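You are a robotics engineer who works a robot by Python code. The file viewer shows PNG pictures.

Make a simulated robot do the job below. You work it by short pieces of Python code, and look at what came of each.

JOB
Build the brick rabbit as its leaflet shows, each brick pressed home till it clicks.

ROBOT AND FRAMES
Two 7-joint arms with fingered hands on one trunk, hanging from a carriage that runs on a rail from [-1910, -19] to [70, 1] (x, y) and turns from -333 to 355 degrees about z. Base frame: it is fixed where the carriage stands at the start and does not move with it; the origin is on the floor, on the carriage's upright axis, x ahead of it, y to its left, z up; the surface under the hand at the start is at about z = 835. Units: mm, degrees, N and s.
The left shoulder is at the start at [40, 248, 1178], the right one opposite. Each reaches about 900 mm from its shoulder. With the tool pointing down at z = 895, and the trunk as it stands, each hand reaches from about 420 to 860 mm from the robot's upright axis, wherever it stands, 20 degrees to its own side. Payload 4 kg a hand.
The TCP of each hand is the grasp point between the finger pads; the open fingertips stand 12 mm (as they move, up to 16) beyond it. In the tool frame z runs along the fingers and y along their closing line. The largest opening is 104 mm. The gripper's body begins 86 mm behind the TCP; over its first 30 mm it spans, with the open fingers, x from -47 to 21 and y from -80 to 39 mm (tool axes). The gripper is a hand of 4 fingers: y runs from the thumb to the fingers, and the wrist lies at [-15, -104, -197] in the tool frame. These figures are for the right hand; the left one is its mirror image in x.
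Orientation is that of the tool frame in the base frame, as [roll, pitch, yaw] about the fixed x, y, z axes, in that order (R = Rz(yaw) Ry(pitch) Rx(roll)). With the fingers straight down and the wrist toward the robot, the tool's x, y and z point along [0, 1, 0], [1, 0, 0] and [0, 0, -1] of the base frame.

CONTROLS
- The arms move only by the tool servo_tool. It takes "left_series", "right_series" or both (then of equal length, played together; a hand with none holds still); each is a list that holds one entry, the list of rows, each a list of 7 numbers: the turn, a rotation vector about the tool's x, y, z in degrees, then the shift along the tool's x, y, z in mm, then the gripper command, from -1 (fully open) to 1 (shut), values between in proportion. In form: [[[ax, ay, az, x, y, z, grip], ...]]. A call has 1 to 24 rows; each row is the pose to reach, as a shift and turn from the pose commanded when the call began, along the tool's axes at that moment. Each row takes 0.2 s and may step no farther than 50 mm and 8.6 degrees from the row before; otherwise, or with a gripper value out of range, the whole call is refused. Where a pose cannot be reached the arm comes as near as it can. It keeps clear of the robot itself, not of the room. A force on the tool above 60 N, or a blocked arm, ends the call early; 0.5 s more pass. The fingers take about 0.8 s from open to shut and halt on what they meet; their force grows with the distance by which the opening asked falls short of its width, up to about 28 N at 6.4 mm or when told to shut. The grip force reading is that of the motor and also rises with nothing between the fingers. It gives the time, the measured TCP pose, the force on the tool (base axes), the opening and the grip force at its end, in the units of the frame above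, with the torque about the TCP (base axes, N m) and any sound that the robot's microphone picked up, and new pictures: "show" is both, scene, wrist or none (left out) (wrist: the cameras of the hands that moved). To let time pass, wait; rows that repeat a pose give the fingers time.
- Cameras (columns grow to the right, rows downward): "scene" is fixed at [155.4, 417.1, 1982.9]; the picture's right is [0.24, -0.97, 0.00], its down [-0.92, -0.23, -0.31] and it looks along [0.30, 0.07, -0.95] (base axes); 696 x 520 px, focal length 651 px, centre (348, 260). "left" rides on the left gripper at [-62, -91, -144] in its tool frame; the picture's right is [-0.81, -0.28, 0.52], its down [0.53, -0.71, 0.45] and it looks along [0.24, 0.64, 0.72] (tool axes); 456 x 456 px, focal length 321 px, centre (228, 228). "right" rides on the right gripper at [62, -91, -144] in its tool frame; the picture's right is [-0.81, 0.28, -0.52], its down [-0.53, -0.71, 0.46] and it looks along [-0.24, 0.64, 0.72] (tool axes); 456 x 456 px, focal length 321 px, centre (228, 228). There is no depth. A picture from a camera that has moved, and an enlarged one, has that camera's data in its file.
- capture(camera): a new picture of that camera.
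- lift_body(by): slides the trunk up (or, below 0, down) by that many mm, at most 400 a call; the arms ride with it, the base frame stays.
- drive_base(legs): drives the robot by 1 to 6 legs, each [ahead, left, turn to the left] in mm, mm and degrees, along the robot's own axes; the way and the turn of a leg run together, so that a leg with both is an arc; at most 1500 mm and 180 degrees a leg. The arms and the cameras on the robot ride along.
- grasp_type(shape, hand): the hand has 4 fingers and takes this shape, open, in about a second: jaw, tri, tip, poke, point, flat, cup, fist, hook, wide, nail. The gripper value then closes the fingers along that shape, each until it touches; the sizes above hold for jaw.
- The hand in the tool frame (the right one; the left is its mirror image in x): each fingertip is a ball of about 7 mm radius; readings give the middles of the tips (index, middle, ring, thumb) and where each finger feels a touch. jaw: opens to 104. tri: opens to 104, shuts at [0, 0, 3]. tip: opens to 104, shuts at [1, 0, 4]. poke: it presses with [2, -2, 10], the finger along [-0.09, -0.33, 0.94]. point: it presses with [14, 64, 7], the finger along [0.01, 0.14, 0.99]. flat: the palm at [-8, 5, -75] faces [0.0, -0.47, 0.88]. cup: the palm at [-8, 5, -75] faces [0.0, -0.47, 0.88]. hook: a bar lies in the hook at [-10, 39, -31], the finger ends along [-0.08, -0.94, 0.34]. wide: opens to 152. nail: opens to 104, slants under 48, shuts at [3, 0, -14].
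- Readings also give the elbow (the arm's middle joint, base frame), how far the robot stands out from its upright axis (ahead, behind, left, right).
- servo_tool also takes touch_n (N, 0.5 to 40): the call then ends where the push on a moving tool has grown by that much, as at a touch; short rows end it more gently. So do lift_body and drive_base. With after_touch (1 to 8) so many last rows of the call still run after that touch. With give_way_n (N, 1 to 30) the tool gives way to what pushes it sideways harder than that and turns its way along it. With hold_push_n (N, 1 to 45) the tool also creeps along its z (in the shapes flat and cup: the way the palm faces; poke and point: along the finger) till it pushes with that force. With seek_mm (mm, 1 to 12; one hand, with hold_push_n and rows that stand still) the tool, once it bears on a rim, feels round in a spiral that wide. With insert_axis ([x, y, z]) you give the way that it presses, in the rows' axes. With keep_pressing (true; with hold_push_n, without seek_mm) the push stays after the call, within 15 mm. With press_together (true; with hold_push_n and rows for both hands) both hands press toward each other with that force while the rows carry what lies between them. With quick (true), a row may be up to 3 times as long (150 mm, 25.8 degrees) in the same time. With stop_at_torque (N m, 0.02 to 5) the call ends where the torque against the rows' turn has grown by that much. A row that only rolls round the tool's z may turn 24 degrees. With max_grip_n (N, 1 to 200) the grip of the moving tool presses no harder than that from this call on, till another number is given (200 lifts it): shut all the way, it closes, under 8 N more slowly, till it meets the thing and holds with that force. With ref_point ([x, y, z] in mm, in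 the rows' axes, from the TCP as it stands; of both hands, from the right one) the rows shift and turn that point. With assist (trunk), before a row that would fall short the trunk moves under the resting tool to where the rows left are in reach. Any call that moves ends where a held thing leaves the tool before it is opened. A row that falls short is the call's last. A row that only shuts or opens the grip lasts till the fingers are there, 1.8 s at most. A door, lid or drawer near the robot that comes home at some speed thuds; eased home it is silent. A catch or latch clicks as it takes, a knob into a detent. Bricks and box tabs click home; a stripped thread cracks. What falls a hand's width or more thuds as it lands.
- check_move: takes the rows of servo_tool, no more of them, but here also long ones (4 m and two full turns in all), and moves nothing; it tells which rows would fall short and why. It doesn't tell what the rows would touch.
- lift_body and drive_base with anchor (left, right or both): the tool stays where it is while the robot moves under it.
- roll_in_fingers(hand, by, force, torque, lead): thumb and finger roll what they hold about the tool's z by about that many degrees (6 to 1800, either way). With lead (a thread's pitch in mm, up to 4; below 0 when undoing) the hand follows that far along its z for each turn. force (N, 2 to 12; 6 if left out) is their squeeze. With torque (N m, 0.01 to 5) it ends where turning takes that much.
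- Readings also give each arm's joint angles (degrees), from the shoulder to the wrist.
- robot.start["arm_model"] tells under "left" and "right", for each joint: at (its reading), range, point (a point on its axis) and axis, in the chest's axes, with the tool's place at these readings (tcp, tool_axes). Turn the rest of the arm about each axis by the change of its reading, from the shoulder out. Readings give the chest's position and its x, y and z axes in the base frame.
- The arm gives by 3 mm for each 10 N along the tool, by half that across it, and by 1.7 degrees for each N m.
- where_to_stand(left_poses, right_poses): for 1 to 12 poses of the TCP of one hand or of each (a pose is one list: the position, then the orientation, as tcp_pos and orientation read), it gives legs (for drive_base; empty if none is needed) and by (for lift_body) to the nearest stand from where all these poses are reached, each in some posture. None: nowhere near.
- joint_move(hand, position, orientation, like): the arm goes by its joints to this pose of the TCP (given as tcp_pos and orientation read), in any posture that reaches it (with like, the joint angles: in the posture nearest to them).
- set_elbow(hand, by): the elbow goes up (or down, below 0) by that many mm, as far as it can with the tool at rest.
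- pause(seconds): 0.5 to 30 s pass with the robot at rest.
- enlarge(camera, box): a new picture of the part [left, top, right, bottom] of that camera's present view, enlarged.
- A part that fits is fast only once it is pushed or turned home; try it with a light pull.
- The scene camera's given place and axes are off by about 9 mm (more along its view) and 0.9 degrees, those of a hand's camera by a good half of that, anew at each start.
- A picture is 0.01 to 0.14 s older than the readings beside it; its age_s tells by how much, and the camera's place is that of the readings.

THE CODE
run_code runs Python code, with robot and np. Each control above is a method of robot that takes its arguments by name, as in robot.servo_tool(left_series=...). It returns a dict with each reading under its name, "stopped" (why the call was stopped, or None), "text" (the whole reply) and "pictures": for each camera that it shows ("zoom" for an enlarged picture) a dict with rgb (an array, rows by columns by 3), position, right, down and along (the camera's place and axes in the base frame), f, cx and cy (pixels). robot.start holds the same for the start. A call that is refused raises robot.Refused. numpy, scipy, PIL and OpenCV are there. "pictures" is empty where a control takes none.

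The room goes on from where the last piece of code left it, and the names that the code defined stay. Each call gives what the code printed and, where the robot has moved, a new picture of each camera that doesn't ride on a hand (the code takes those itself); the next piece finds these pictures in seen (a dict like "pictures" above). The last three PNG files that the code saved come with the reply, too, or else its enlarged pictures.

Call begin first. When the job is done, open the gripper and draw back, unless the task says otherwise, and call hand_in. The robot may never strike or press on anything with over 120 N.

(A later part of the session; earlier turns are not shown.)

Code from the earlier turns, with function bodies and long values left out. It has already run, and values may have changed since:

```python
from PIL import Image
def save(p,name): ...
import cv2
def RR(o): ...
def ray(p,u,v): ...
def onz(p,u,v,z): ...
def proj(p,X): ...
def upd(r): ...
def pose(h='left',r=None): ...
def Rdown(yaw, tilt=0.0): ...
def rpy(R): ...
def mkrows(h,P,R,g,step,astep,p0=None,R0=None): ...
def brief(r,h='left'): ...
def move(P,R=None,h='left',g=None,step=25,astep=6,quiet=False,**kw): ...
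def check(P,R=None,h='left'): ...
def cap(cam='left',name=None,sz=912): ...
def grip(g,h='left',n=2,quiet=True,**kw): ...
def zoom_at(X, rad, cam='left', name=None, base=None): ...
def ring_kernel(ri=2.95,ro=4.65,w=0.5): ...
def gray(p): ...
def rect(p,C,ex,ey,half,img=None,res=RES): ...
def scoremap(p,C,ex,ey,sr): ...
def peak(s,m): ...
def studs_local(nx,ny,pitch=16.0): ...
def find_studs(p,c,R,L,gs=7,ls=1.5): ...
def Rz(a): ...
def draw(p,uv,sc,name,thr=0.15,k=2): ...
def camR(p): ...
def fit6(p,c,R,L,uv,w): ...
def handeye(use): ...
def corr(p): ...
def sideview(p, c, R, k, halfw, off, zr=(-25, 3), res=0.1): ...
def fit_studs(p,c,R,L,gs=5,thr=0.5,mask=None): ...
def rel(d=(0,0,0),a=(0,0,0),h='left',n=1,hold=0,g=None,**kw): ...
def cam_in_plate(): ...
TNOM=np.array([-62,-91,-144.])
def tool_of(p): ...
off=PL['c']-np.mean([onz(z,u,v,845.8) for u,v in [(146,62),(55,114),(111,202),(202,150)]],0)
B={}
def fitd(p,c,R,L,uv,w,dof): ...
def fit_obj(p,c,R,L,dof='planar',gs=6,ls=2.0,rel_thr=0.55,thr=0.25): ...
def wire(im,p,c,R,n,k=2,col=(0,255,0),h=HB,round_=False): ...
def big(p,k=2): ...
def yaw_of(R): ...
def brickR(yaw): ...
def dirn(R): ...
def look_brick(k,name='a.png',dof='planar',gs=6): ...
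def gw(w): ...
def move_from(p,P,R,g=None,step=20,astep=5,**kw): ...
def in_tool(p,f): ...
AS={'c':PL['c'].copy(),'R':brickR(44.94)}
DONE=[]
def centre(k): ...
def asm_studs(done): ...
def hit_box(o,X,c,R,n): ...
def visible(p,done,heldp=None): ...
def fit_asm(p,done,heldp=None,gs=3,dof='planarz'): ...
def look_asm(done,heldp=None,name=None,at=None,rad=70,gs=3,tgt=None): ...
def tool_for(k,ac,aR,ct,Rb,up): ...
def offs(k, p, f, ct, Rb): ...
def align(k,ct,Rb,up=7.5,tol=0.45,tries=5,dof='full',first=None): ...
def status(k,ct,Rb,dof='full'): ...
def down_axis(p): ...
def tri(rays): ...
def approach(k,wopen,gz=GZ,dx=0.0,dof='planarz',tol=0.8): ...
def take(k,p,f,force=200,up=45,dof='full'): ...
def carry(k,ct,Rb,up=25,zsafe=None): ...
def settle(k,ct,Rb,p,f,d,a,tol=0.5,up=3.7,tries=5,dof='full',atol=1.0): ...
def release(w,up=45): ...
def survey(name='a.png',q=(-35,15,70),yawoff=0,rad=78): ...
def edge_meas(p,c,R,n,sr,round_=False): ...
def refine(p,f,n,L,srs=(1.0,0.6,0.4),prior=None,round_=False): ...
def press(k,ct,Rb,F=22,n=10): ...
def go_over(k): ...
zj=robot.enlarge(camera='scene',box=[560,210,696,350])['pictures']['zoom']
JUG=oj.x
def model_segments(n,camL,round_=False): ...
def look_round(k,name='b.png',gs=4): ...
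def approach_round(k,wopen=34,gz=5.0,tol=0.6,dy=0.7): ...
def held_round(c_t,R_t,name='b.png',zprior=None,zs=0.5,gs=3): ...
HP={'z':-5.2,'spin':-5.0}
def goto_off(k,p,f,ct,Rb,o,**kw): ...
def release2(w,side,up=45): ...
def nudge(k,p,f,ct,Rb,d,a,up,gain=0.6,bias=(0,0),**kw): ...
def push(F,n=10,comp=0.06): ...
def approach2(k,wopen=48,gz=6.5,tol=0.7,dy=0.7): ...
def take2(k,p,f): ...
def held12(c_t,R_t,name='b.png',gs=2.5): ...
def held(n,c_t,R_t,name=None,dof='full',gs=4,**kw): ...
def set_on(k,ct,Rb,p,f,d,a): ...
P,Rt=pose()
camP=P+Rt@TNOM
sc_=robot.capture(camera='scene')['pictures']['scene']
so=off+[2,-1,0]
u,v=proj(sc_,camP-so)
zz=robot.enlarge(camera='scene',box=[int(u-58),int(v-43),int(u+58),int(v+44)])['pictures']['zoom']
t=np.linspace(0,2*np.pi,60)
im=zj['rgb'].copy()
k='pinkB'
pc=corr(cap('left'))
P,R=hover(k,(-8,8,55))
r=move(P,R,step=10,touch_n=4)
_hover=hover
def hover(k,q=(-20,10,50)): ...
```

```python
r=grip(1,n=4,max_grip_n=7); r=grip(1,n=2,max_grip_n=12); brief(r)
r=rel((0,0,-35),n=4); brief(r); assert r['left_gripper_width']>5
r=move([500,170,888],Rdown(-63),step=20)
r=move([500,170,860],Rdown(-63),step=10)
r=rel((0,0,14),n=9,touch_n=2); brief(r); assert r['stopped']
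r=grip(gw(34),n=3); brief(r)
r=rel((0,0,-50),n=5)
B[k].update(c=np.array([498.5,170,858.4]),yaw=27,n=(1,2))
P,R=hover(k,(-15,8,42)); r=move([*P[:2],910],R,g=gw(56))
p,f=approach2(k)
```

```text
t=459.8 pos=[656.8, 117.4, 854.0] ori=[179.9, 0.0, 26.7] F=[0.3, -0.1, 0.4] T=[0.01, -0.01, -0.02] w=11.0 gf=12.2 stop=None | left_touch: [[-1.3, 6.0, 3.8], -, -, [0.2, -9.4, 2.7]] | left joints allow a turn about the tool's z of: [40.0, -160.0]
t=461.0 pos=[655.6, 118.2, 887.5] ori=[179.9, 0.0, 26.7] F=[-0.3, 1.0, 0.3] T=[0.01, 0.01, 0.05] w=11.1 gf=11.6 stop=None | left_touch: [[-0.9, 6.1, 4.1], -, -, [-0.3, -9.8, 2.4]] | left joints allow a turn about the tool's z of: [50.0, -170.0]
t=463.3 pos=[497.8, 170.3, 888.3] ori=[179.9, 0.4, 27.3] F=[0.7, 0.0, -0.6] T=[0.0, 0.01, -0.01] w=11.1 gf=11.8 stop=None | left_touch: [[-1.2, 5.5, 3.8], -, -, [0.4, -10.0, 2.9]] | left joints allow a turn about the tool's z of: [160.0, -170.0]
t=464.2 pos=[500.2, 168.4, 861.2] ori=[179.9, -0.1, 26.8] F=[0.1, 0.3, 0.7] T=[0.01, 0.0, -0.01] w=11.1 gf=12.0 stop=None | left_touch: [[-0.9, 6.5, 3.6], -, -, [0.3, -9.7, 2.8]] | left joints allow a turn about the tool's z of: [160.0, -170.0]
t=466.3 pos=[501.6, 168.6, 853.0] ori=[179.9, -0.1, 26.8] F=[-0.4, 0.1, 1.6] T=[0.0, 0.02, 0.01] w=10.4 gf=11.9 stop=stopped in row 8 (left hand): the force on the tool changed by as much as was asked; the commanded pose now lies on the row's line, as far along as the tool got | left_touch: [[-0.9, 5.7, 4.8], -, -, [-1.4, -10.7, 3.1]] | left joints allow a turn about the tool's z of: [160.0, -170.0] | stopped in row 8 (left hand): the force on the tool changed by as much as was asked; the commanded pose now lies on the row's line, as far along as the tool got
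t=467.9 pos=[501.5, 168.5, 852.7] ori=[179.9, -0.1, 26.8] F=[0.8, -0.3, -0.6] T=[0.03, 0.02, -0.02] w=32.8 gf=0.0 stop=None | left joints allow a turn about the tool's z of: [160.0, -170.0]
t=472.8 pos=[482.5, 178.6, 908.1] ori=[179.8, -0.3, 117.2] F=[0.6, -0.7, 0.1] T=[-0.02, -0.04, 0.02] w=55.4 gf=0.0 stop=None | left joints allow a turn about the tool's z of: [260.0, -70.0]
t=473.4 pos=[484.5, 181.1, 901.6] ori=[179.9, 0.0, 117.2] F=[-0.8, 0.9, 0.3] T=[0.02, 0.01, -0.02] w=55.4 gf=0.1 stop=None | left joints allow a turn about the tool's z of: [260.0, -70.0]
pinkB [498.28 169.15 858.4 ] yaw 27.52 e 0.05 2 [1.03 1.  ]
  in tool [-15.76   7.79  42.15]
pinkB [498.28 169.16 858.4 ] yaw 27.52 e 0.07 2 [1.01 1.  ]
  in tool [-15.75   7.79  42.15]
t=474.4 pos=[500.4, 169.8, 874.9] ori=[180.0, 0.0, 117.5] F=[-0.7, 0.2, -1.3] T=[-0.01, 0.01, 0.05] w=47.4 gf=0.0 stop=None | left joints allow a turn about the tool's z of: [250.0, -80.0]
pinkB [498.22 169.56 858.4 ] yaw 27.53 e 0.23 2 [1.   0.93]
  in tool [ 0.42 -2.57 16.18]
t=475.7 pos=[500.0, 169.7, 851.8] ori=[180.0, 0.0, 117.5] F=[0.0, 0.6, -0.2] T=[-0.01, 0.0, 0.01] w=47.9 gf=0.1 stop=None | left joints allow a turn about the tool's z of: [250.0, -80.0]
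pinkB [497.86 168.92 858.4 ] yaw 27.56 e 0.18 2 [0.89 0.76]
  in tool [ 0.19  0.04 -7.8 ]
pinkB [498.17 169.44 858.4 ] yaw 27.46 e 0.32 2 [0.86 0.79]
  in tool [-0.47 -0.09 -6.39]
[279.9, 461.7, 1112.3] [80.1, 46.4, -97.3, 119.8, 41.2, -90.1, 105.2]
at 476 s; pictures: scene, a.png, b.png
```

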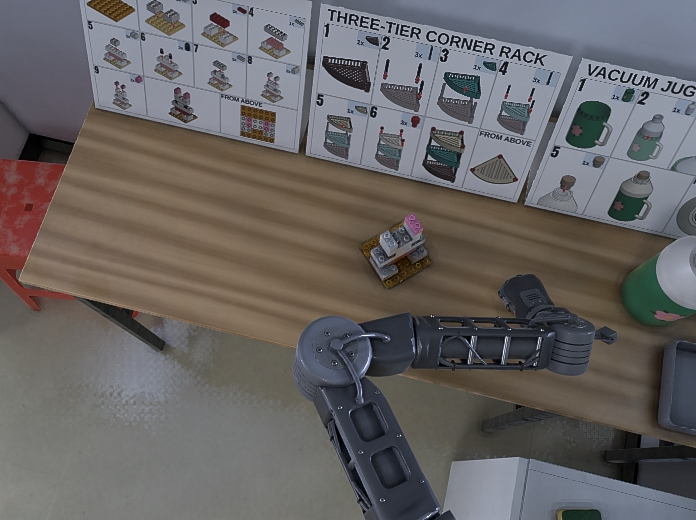

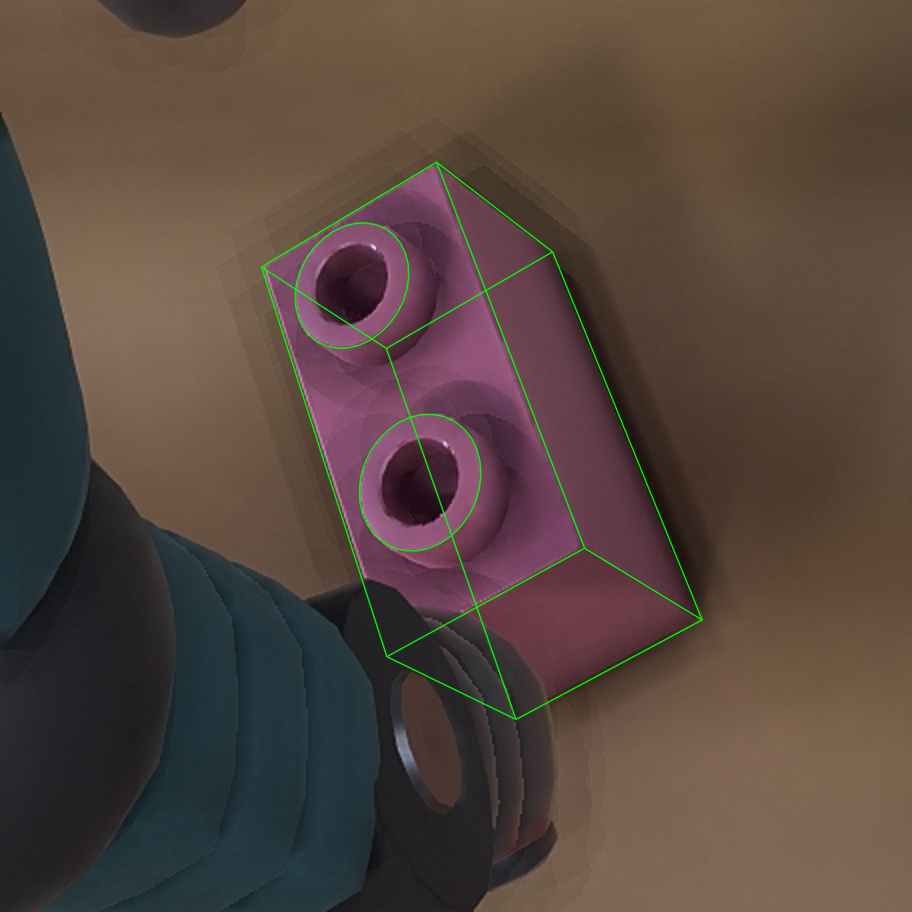

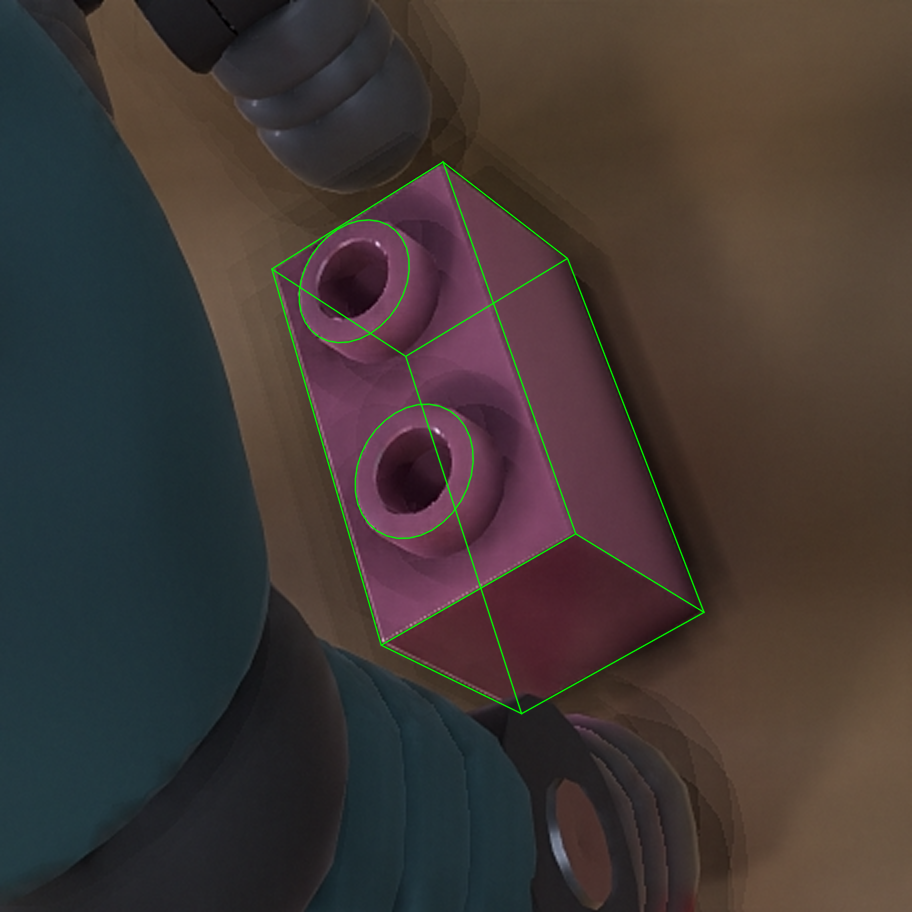

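```python
HP['z']=float(in_tool(p,f)[0][2])-0.2
ct,Rb=take2(k,p,f)
carry(k,ct,Rb,up=28,zsafe=1028)
ct,Rb,p,f,d,a=status(k,ct,Rb)
assert np.abs(d[:2]).max()<6 and f['n']>=6 and np.abs(a).max()<6
AS['c'][:2]=f['c'][:2]; AS['R']=f['R']
ct,Rb,p,f,d,a=set_on(k,ct,Rb,p,f,d,a)
```

```text
t=479.2 pos=[499.2, 170.6, 852.0] ori=[-179.6, -0.1, 117.5] F=[-0.3, 0.3, -0.4] T=[-0.03, 0.03, 0.0] w=24.4 gf=17.2 stop=None | left_touch: [[-2.1, 15.8, 4.5], -, -, [0.0, -16.0, 2.8]] | left joints allow a turn about the tool's z of: [250.0, -80.0]
t=480.7 pos=[498.9, 170.1, 892.1] ori=[-179.6, -0.1, 117.5] F=[-0.1, 0.8, 0.2] T=[0.01, -0.02, 0.0] w=24.3 gf=16.8 stop=None | left_touch: [[-1.5, 16.1, 4.4], -, -, [-0.6, -16.0, 2.4]] | left joints allow a turn about the tool's z of: [250.0, -80.0]
held [-1.75 -0.43 -6.58] tilt [ 0.02 -1.22  1.6 ] e 0.32 edge 0.57/38 [0.83 0.92]
held [-1.74 -0.42 -6.57] tilt [ 0.05 -1.24  1.53] e 0.29 edge 0.77/39 [0.87 0.92]
t=485.3 pos=[529.6, 425.6, 1027.0] ori=[179.9, -1.2, 136.9] F=[0.3, 0.3, -0.7] T=[0.0, 0.03, 0.02] w=24.8 gf=17.2 stop=None | left_touch: [[-1.3, 16.6, 4.2], -, -, [-1.9, -16.1, 2.8]] | left joints allow a turn about the tool's z of: [220.0, -110.0]
t=486.8 pos=[523.5, 425.1, 1004.5] ori=[179.9, -1.2, 136.9] F=[0.7, -0.6, -0.4] T=[-0.01, 0.01, 0.0] w=24.8 gf=17.4 stop=None | left_touch: [[-2.5, 15.4, 4.3], -, -, [-2.2, -16.4, 2.0]] | left joints allow a turn about the tool's z of: [230.0, -110.0]
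[154.0, 554.6, 1162.2] [91.4, 74.8, -84.7, 113.8, 55.9, -93.4, 82.5]
held [-2.06  0.17 -6.58] tilt [ 0.93 -1.77 -0.17] e 0.15 edge 0.34/40 [0.96 1.02]
asm [543.68 408.19 846.36] yaw 45.32 e 0.24 n 15
  off [ 0.13 -2.18 30.39] ang [-0.81 -0.56  1.83]
   F [-0.2, 0.2, 0.1] None 
held [-2.02  0.26 -6.52] tilt [ 0.52 -1.78 -0.  ] e 0.45 edge 0.66/41 [0.93 1.05]
asm [542.78 409.13 846.76] yaw 45.36 e 0.45 n 15
  off [0.69 0.45 7.13] ang [ 0.49  0.19 -0.32]
   F [-1.0, -1.1, 0.6] None 
held [-2.06  0.21 -6.56] tilt [ 0.55 -1.74  0.11] e 0.16 edge 0.80/41 [0.89 1.01]
asm [545.05 408.75 844.75] yaw 45.28 e 0.25 n 16
  off [-0.6  -0.53  6.4 ] ang [-0.11 -0.08  0.02]
   F [1.2, 0.4, 0.0] None 
held [-2.04  0.24 -6.53] tilt [ 0.49 -1.78  0.01] e 0.17 edge 0.67/40 [0.93 1.03]
asm [543.9  408.87 845.59] yaw 45.21 e 0.38 n 16
  off [1.04 0.07 6.08] ang [-0.12 -0.06  0.17]
   F [-0.5, 0.2, 0.2] None 
held [-2.06  0.19 -6.58] tilt [ 0.74 -1.74 -0.23] e 0.08 edge 0.55/42 [0.92 1.  ]
asm [543.9  410.48 846.55] yaw 45.32 e 0.27 n 16
  off [-0.01  0.41  7.38] ang [ 0.09 -0.32 -0.13]
   F [-0.4, -1.0, 1.9] None 
held [-1.83  0.18 -6.53] tilt [ 1.18 -2.27 -0.26] e 0.59 edge 0.57/42 [0.95 1.03]
asm [543.96 408.34 845.12] yaw 45.16 e 0.28 n 16
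  off [-0.63 -1.01  3.  ] ang [-0.49 -0.18  0.42]
   F [-0.8, -1.3, 2.5] None 
held [-1.99 -0.28 -6.54] tilt [ 0.26 -2.42 -0.55] e 1.40 edge 0.66/42 [0.92 1.01]
asm [543.23 408.99 846.07] yaw 45.37 e 0.20 n 15
  off [-0.6  -0.28  2.75] ang [ 0.94 -0.28 -0.12]
   F [-0.8, -0.3, 4.9] None 
held [-2.43 -0.47 -6.59] tilt [ 0.5  -1.4  -1.14] e 0.65 edge 0.54/42 [0.93 1.04]
asm [542.76 408.94 845.  ] yaw 45.20 e 0.25 n 16
  off [0.54 0.75 3.32] ang [-0.11  1.2   0.6 ]
   F [-0.2, 0.4, -0.2] None 
held [-2.41 -0.45 -6.57] tilt [ 0.14 -1.62 -1.34] e 0.92 edge 0.51/44 [0.92 1.03]
asm [544.02 409.22 845.89] yaw 45.10 e 0.31 n 16
  off [ 0.02 -0.87  3.16] ang [ 0.16 -0.3   0.38]
   F [-0.4, -0.1, 1.1] None 
held [-2.5  -0.68 -6.63] tilt [ 0.09 -1.15 -1.19] e 0.59 edge 0.54/41 [0.95 1.06]
asm [543.91 409.57 846.33] yaw 45.19 e 0.35 n 16
  off [ 0.56 -0.46  3.38] ang [0.29 0.08 0.28]
at 493 s; pictures: scene, b.png, a.png
```

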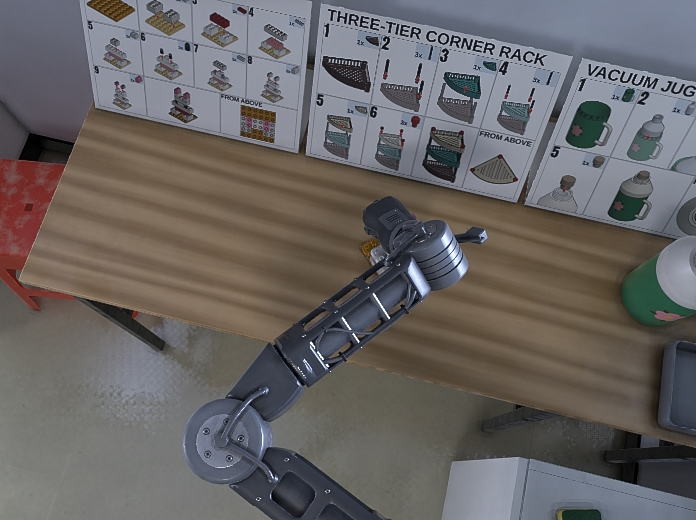

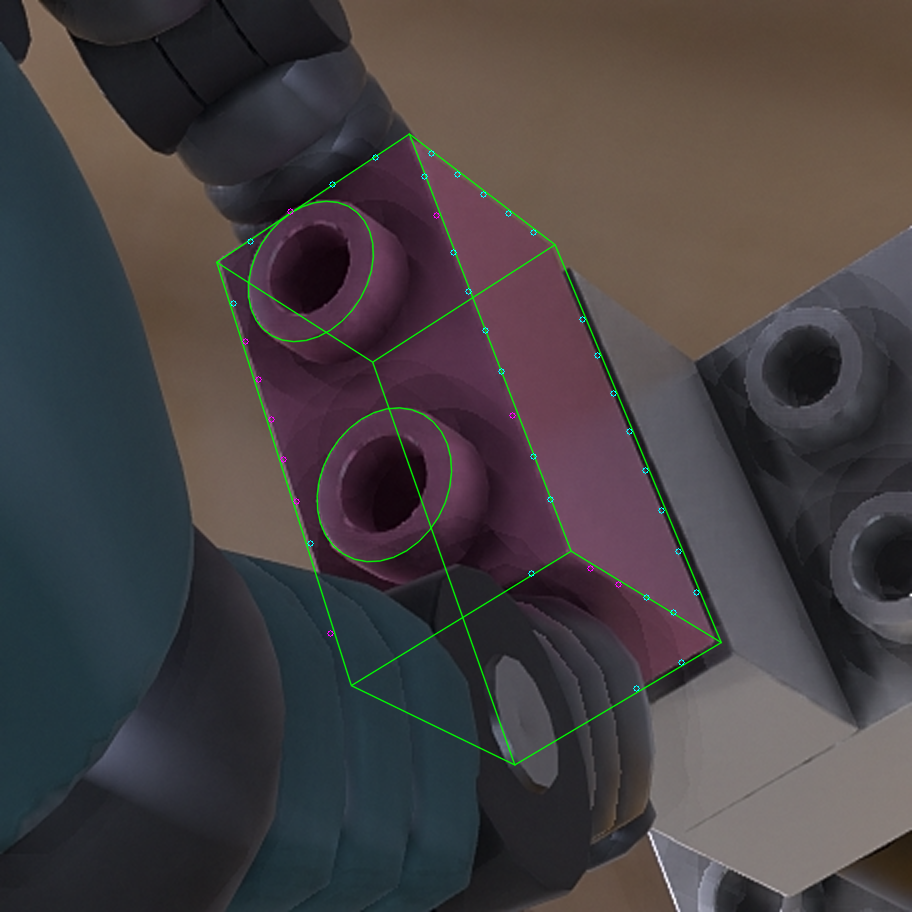

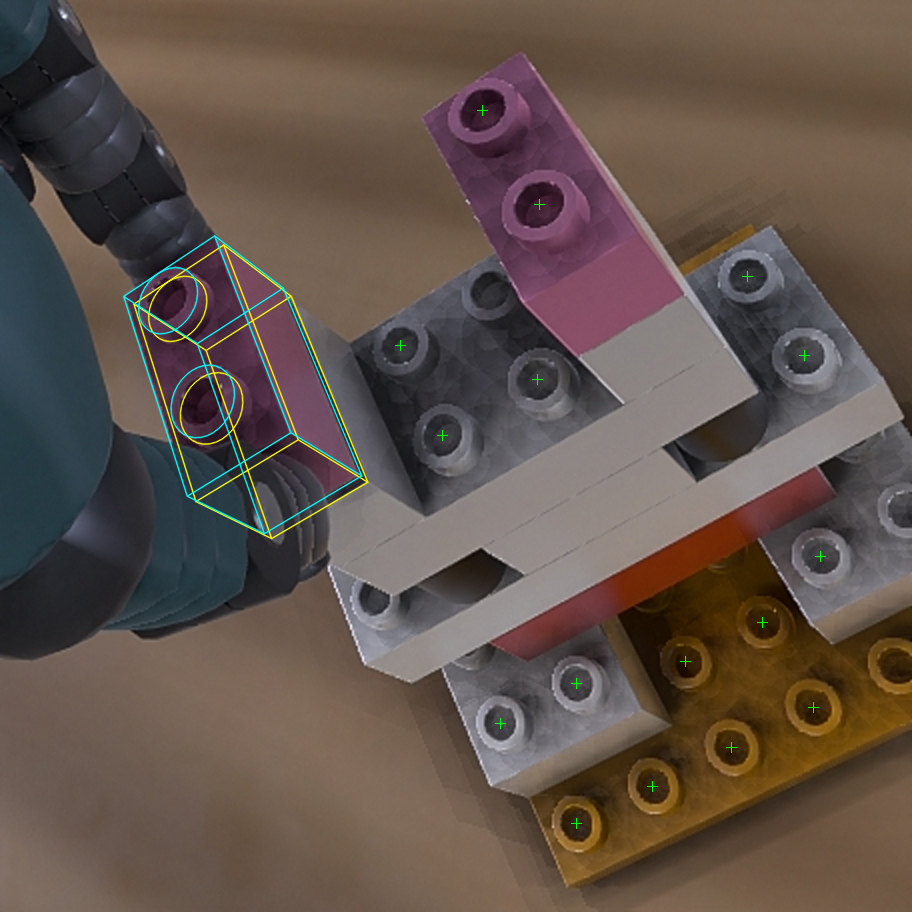

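```python
AS['c'][:2]=f['c'][:2]; AS['R']=f['R']
r=push(4,n=6,comp=0.12); HP['z']-=0.4
ct,Rb,p,f,d,a=status(k,ct,Rb)
```

```text
t=494.6 pos=[525.8, 427.3, 975.4] ori=[180.0, -1.2, 133.8] F=[-0.3, -0.1, 4.8] T=[-0.04, -0.05, 0.04] w=23.9 gf=17.4 stop=None | left_touch: [[-1.4, 14.6, 4.9], -, -, [-1.6, -16.2, 3.2]] | left joints allow a turn about the tool's z of: [230.0, -110.0]
held [-2.   -0.5  -6.98] tilt [-0.23 -3.16 -1.22] e 0.51 edge 0.64/42 [0.9  1.07]
asm [542.8  407.96 846.21] yaw 44.93 e 0.42 n 15
  off [-0.05  0.45  2.06] ang [ 0.32 -1.73 -0.01]
at 495 s; pictures: scene, b.png, a.png
```

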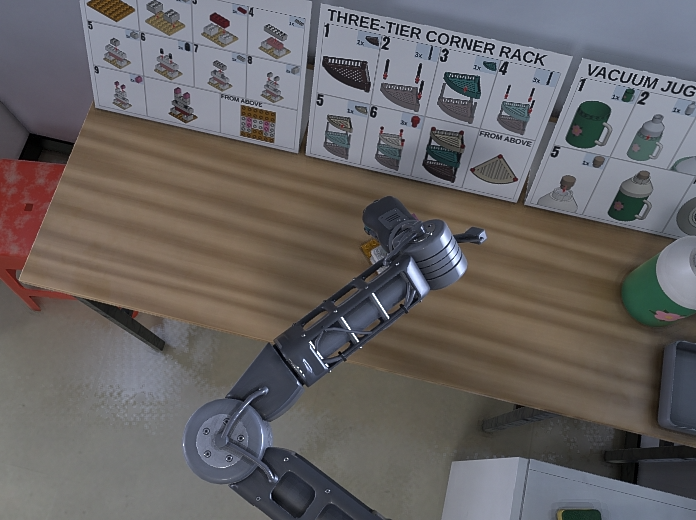

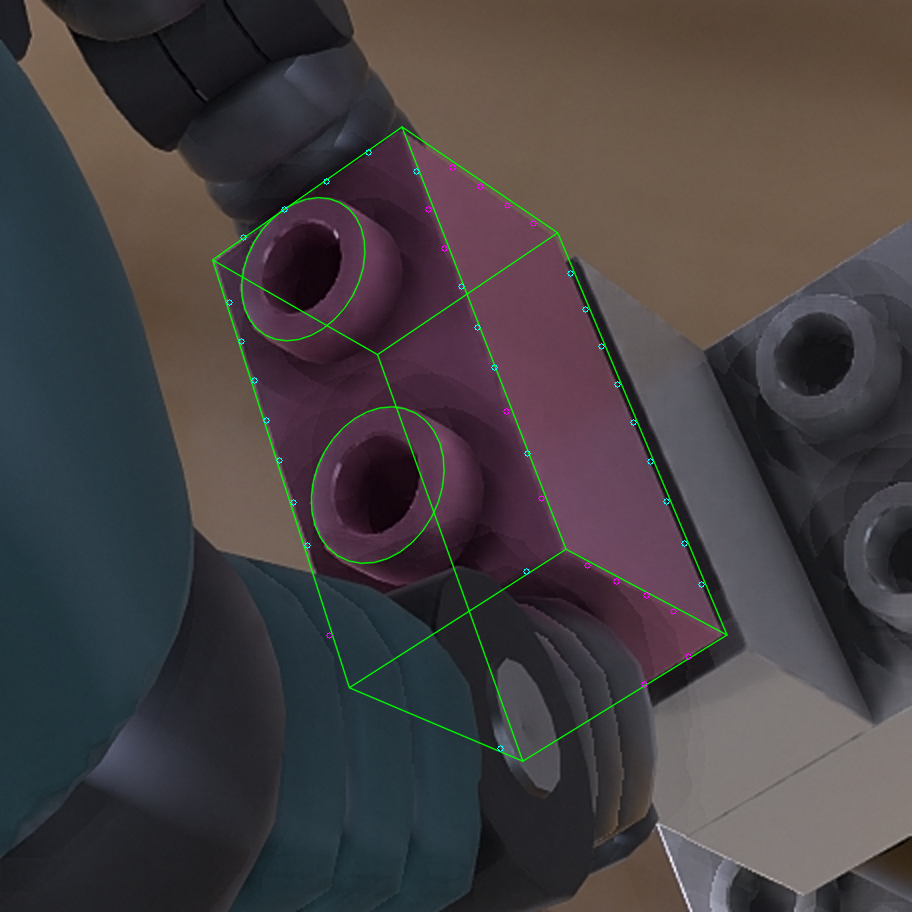

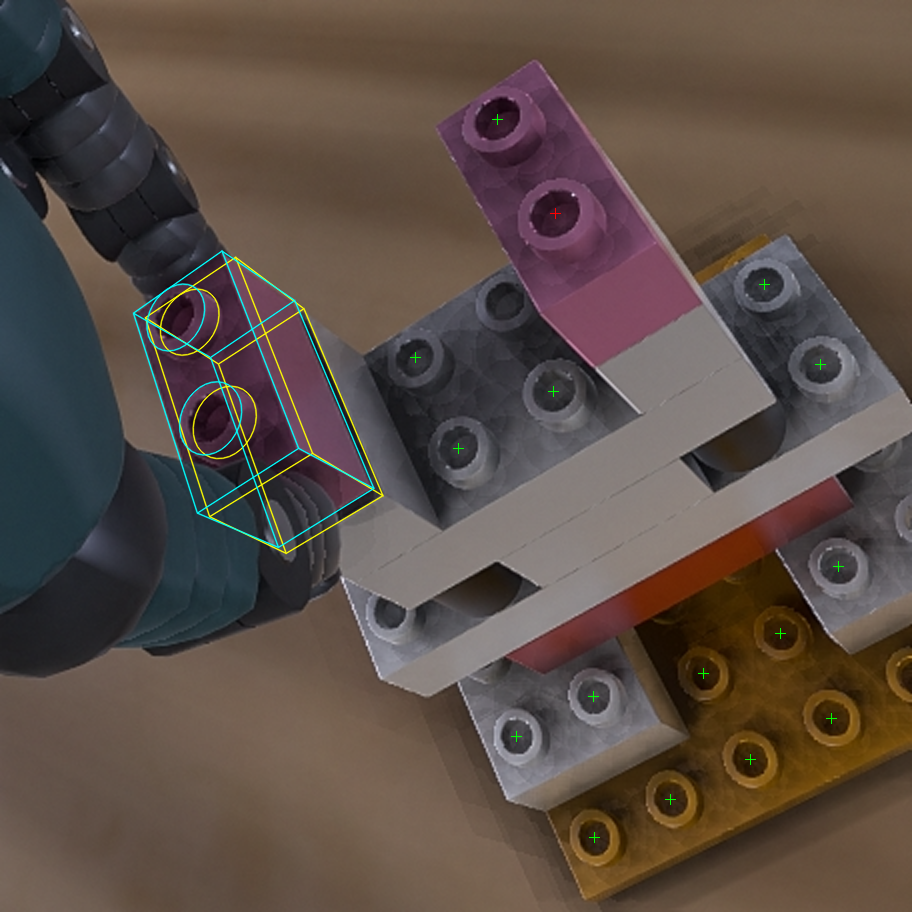

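```python
r=push(12,n=8,comp=0.07); HP['z']-=1.0
ct,Rb,p,f,d,a=status(k,ct,Rb)
if 'click' in r['text'] and d[2]<0.8:
    AS['c'][:2]=f['c'][:2]; AS['R']=f['R']
    release2(48,0); DONE.append(k); p,f=survey('c.png')
```

```text
t=496.4 pos=[524.8, 429.1, 972.7] ori=[179.7, -1.2, 133.6] F=[0.1, -1.0, 11.3] T=[-0.04, 0.03, 0.03] w=24.5 gf=16.8 stop=None | left_touch: [[-2.1, 15.4, 4.5], -, -, [-2.3, -15.3, 3.1]] | left joints allow a turn about the tool's z of: [230.0, -110.0] | heard: click
held [-2.35 -0.72 -8.  ] tilt [ 0.74 -1.9  -1.79] e 0.01 edge 0.61/41 [0.91 1.04]
asm [543.37 407.18 846.18] yaw 45.11 e 0.23 n 16
  off [ 0.01  0.09 -0.74] ang [-0.57 -0.8   0.43]
 eased [0.0, 0.4, 7.7]
t=499.3 pos=[525.1, 427.7, 972.5] ori=[179.8, -1.2, 133.6] F=[-0.2, -0.7, -1.6] T=[0.01, 0.01, -0.01] w=47.7 gf=0.0 stop=None | left joints allow a turn about the tool's z of: [230.0, -110.0]
t=500.9 pos=[524.6, 426.3, 1016.7] ori=[179.5, -1.6, 134.1] F=[0.4, 0.5, -0.4] T=[-0.02, 0.01, 0.02] w=47.7 gf=0.0 stop=None | left joints allow a turn about the tool's z of: [220.0, -110.0]
asm [542.57 406.99 845.9 ] yaw 44.77 e 0.25 n 20
level 0 side -1 height error -0.04
level 0 side 1 height error 0.06
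level 1 side -1 height error [ 0.1 -0.1]
level 1 side 1 height error [-0.3 -0.1]
level 3 side 1 height error [-0.4 -0.2]
level 5 side -1 height error [-0.5 -0.3]
level 5 side 1 height error [-0.6 -0.2]
level 7 side -1 height error [-0.5]
level 7 side 1 height error [-0.7 -0.6]
at 502 s; pictures: scene, b.png, a.png, c.png
```

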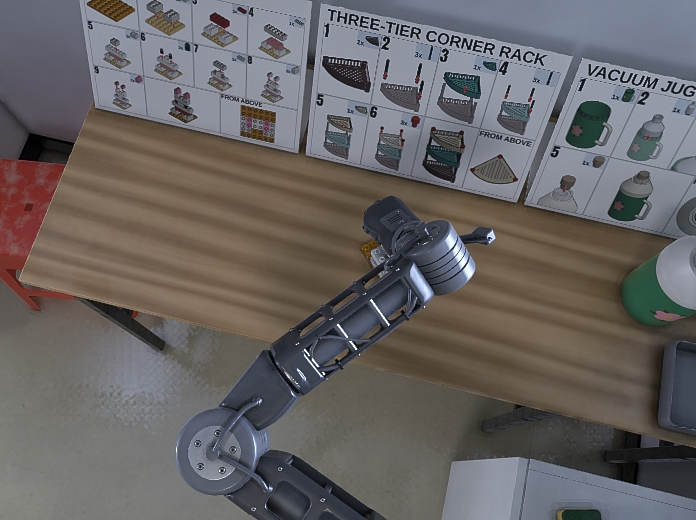

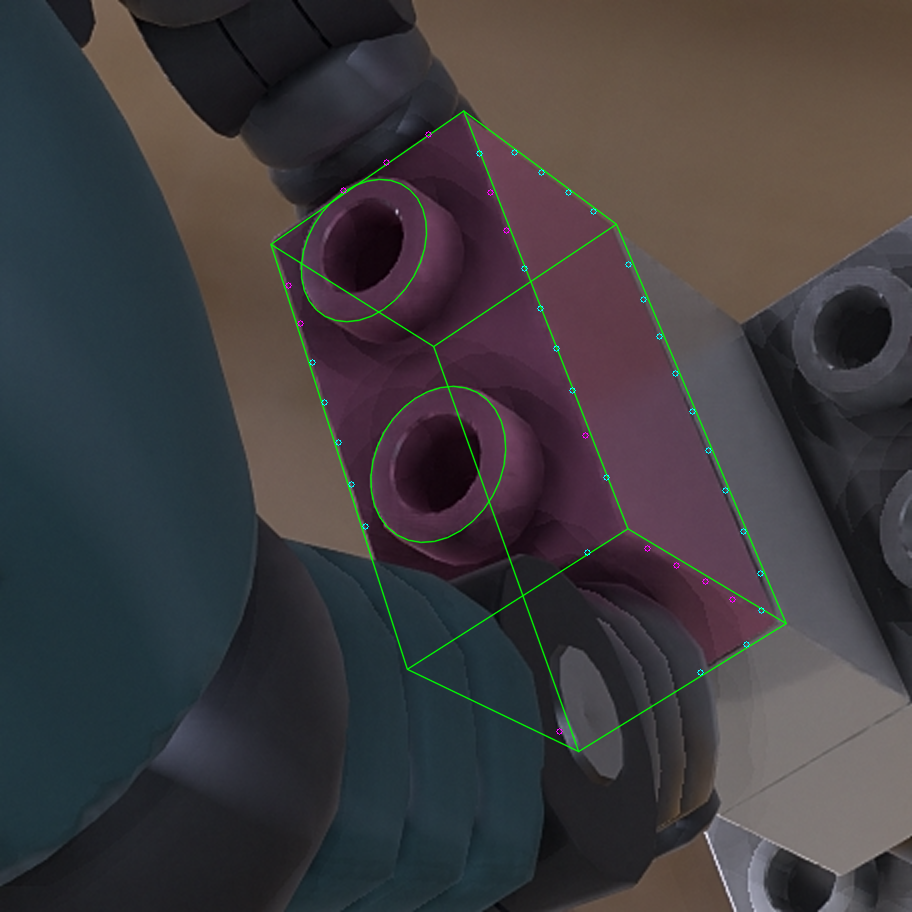

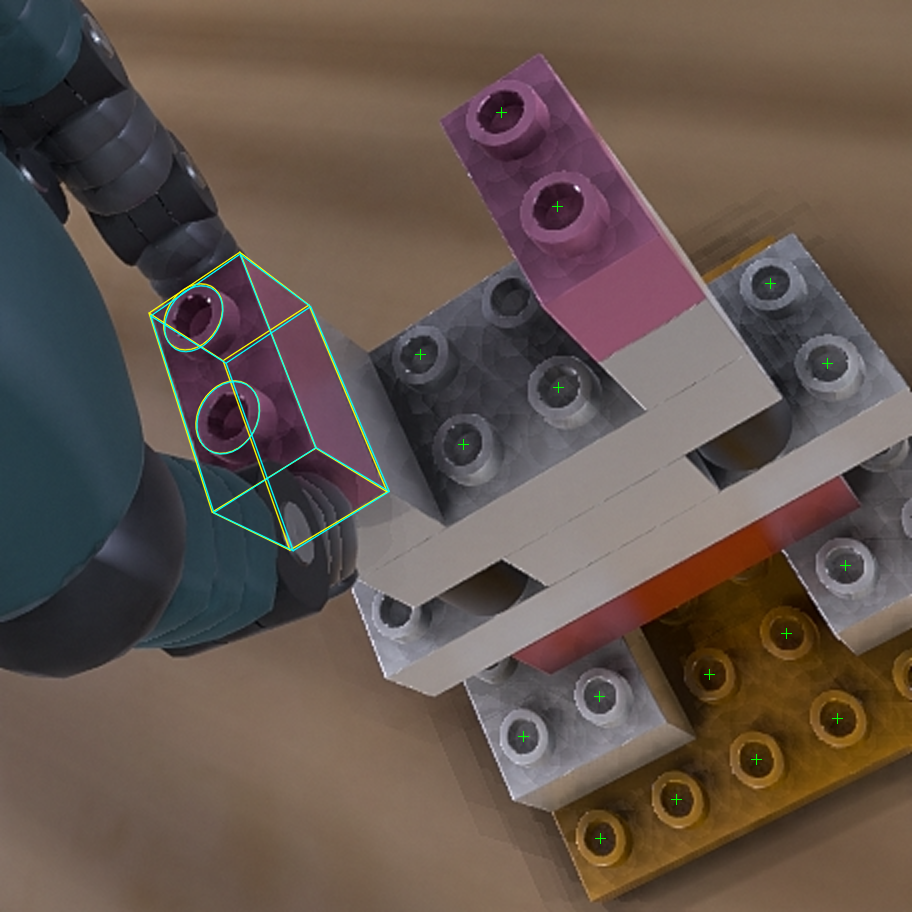

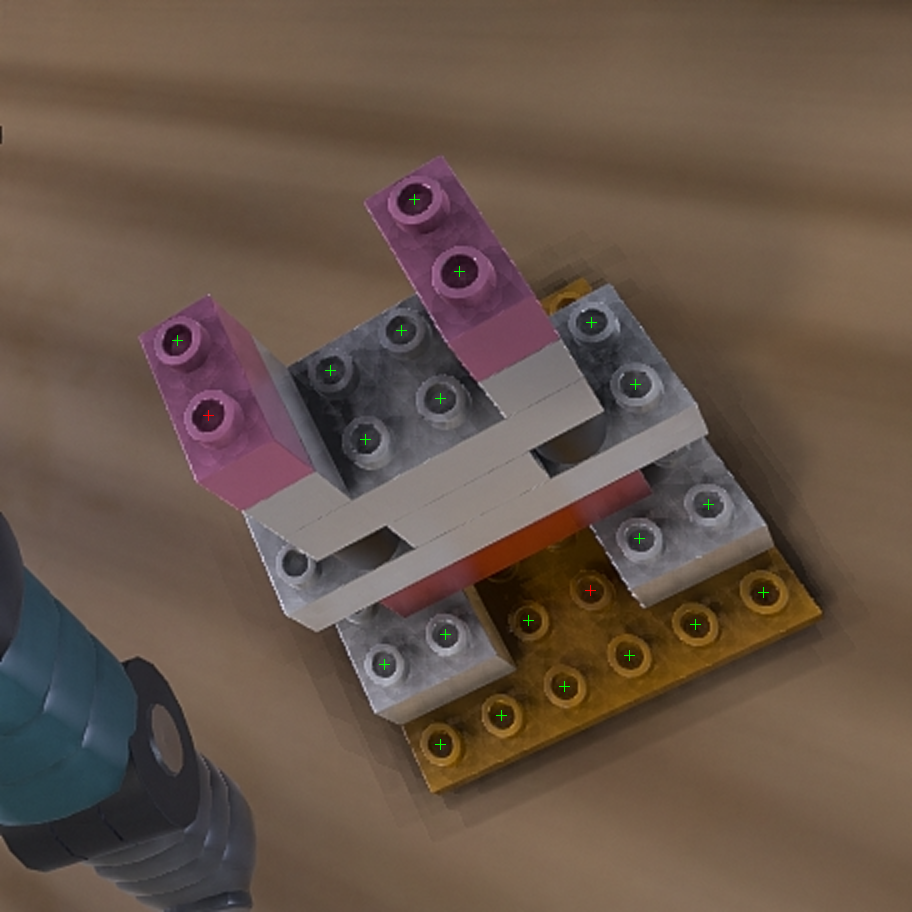

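```python
r=move([420,330,1050],Rdown(50))
print(check([430,340,930],Rdown(52,-12)))
r=move([430,340,930],Rdown(52,-12),step=15,touch_n=5)
cen=AS['c']+[0,0,60]
pz=corr(zoom_at(cen,95,name='a.png'))
cap('left','b.png');
```

```text
t=503.3 pos=[421.5, 332.1, 1047.3] ori=[179.7, 0.1, 140.1] F=[-1.2, 0.2, -0.4] T=[-0.01, -0.02, -0.01] w=98.3 gf=0.1 stop=None | left joints allow a turn about the tool's z of: [260.0, -80.0]
every row is in reach
left fingertips at the last pose, as now bent (base frame): [[465.0, 382.0, 940.0], [414.0, 332.0, 976.0], [399.0, 338.0, 983.0], [395.0, 292.0, 916.0]]
t=508.3 pos=[429.2, 335.8, 928.3] ori=[168.2, 0.0, 141.8] F=[0.4, -0.2, 0.4] T=[-0.02, -0.01, -0.02] w=98.3 gf=0.0 stop=None | left joints allow a turn about the tool's z of: [280.0, -50.0]
at 508 s; pictures: scene, a.png, b.png
```

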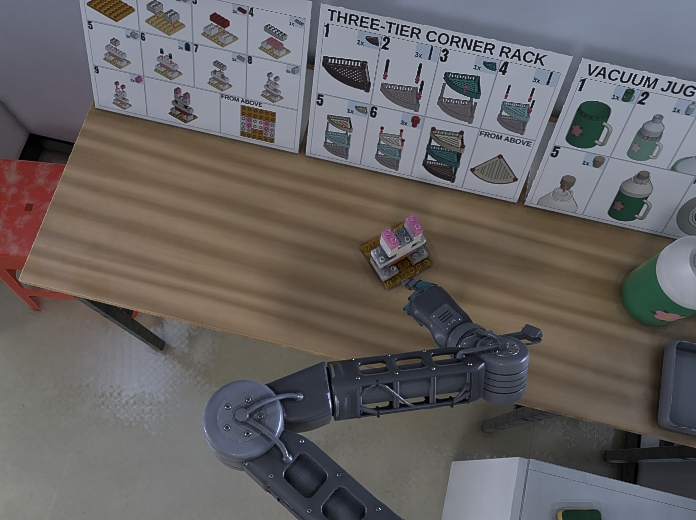

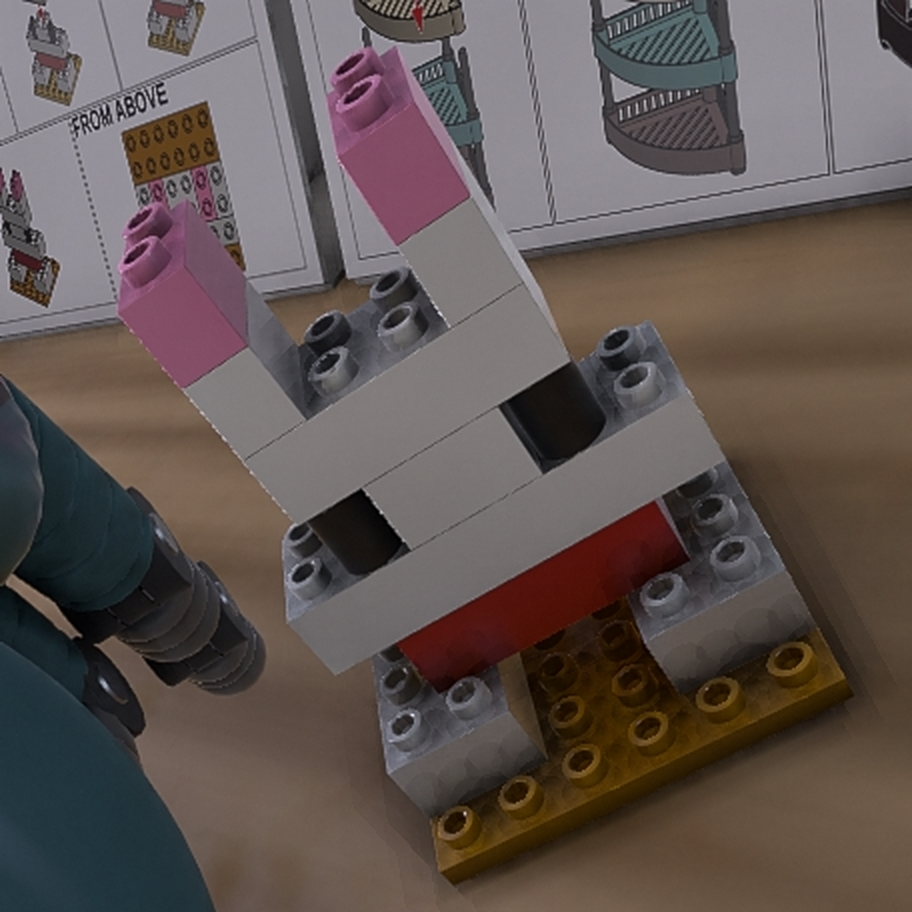

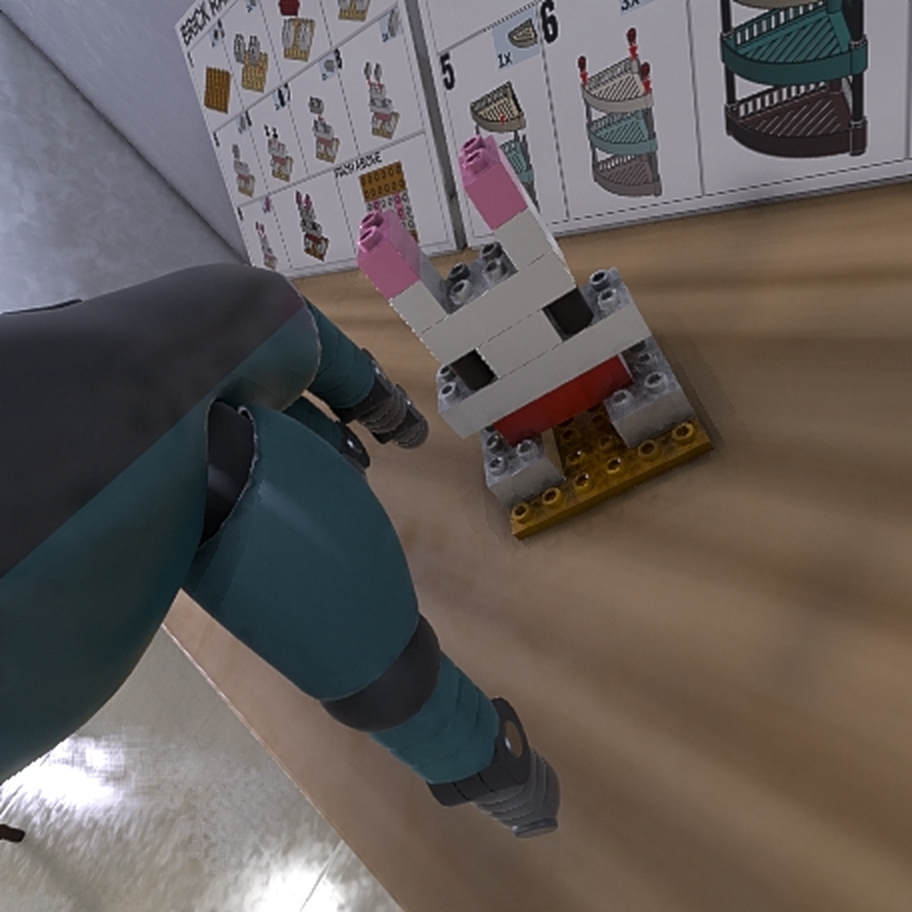

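```python
r=move([415,325,1080],Rdown(45),step=20)
print(check([380,600,1150],Rdown(15)))
r=move([380,600,1150],Rdown(15))
r=upd(robot.grasp_type(shape='jaw',hand='left')); r=grip(-1,max_grip_n=200); brief(r); brief(r,'right')
z_=robot.enlarge(camera='scene',box=[338,200,454,287])['pictures']['zoom']; save(z_,'a.png')
```

```text
t=510.3 pos=[418.0, 327.4, 1080.7] ori=[180.0, 0.0, 135.4] F=[0.9, -0.3, -0.2] T=[-0.02, -0.03, -0.04] w=98.2 gf=0.2 stop=None | left joints allow a turn about the tool's z of: [250.0, -80.0]
every row is in reach
left fingertips at the last pose, as now bent (base frame): [[434.0, 614.0, 1149.0], [372.0, 607.0, 1198.0], [365.0, 622.0, 1206.0], [321.0, 584.0, 1149.0]]
t=513.1 pos=[377.6, 598.6, 1151.6] ori=[179.7, 0.5, 104.8] F=[-0.5, -0.1, -0.2] T=[0.0, -0.01, -0.01] w=98.2 gf=0.1 stop=None | left joints allow a turn about the tool's z of: [90.0, -60.0]
t=514.9 pos=[378.7, 597.8, 1151.5] ori=[179.7, 0.3, 105.0] F=[-0.3, -0.6, 0.2] T=[0.02, -0.02, 0.02] w=97.2 gf=0.1 stop=None | left joints allow a turn about the tool's z of: [90.0, -60.0]
t=514.9 pos=[470.3, -60.4, 1288.9] ori=[179.7, 0.0, 29.6] F=[0.0, 0.1, 0.2] T=[-0.04, -0.01, 0.0] w=103.8 gf=0.1 stop=None | left joints allow a turn about the tool's z of: [90.0, -60.0]
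at 516 s; pictures: scene, a.png
```

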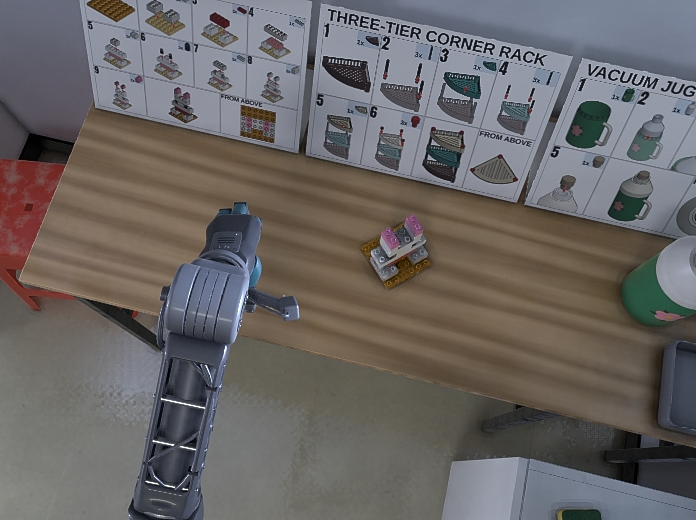

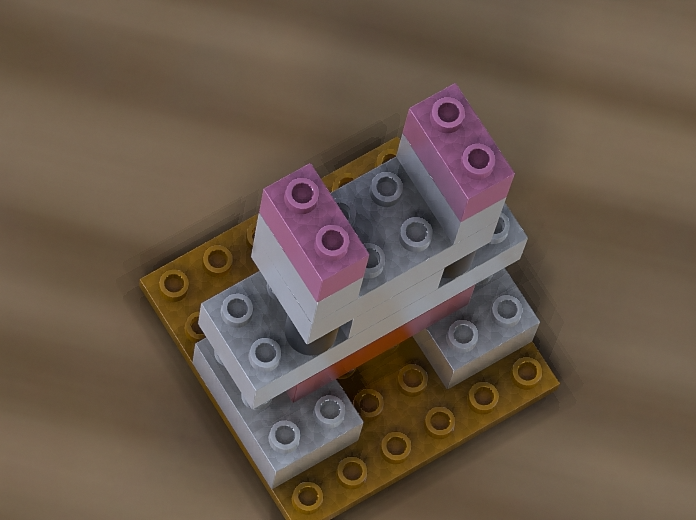

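Request:
hand_in()

```text
Handed in.
```

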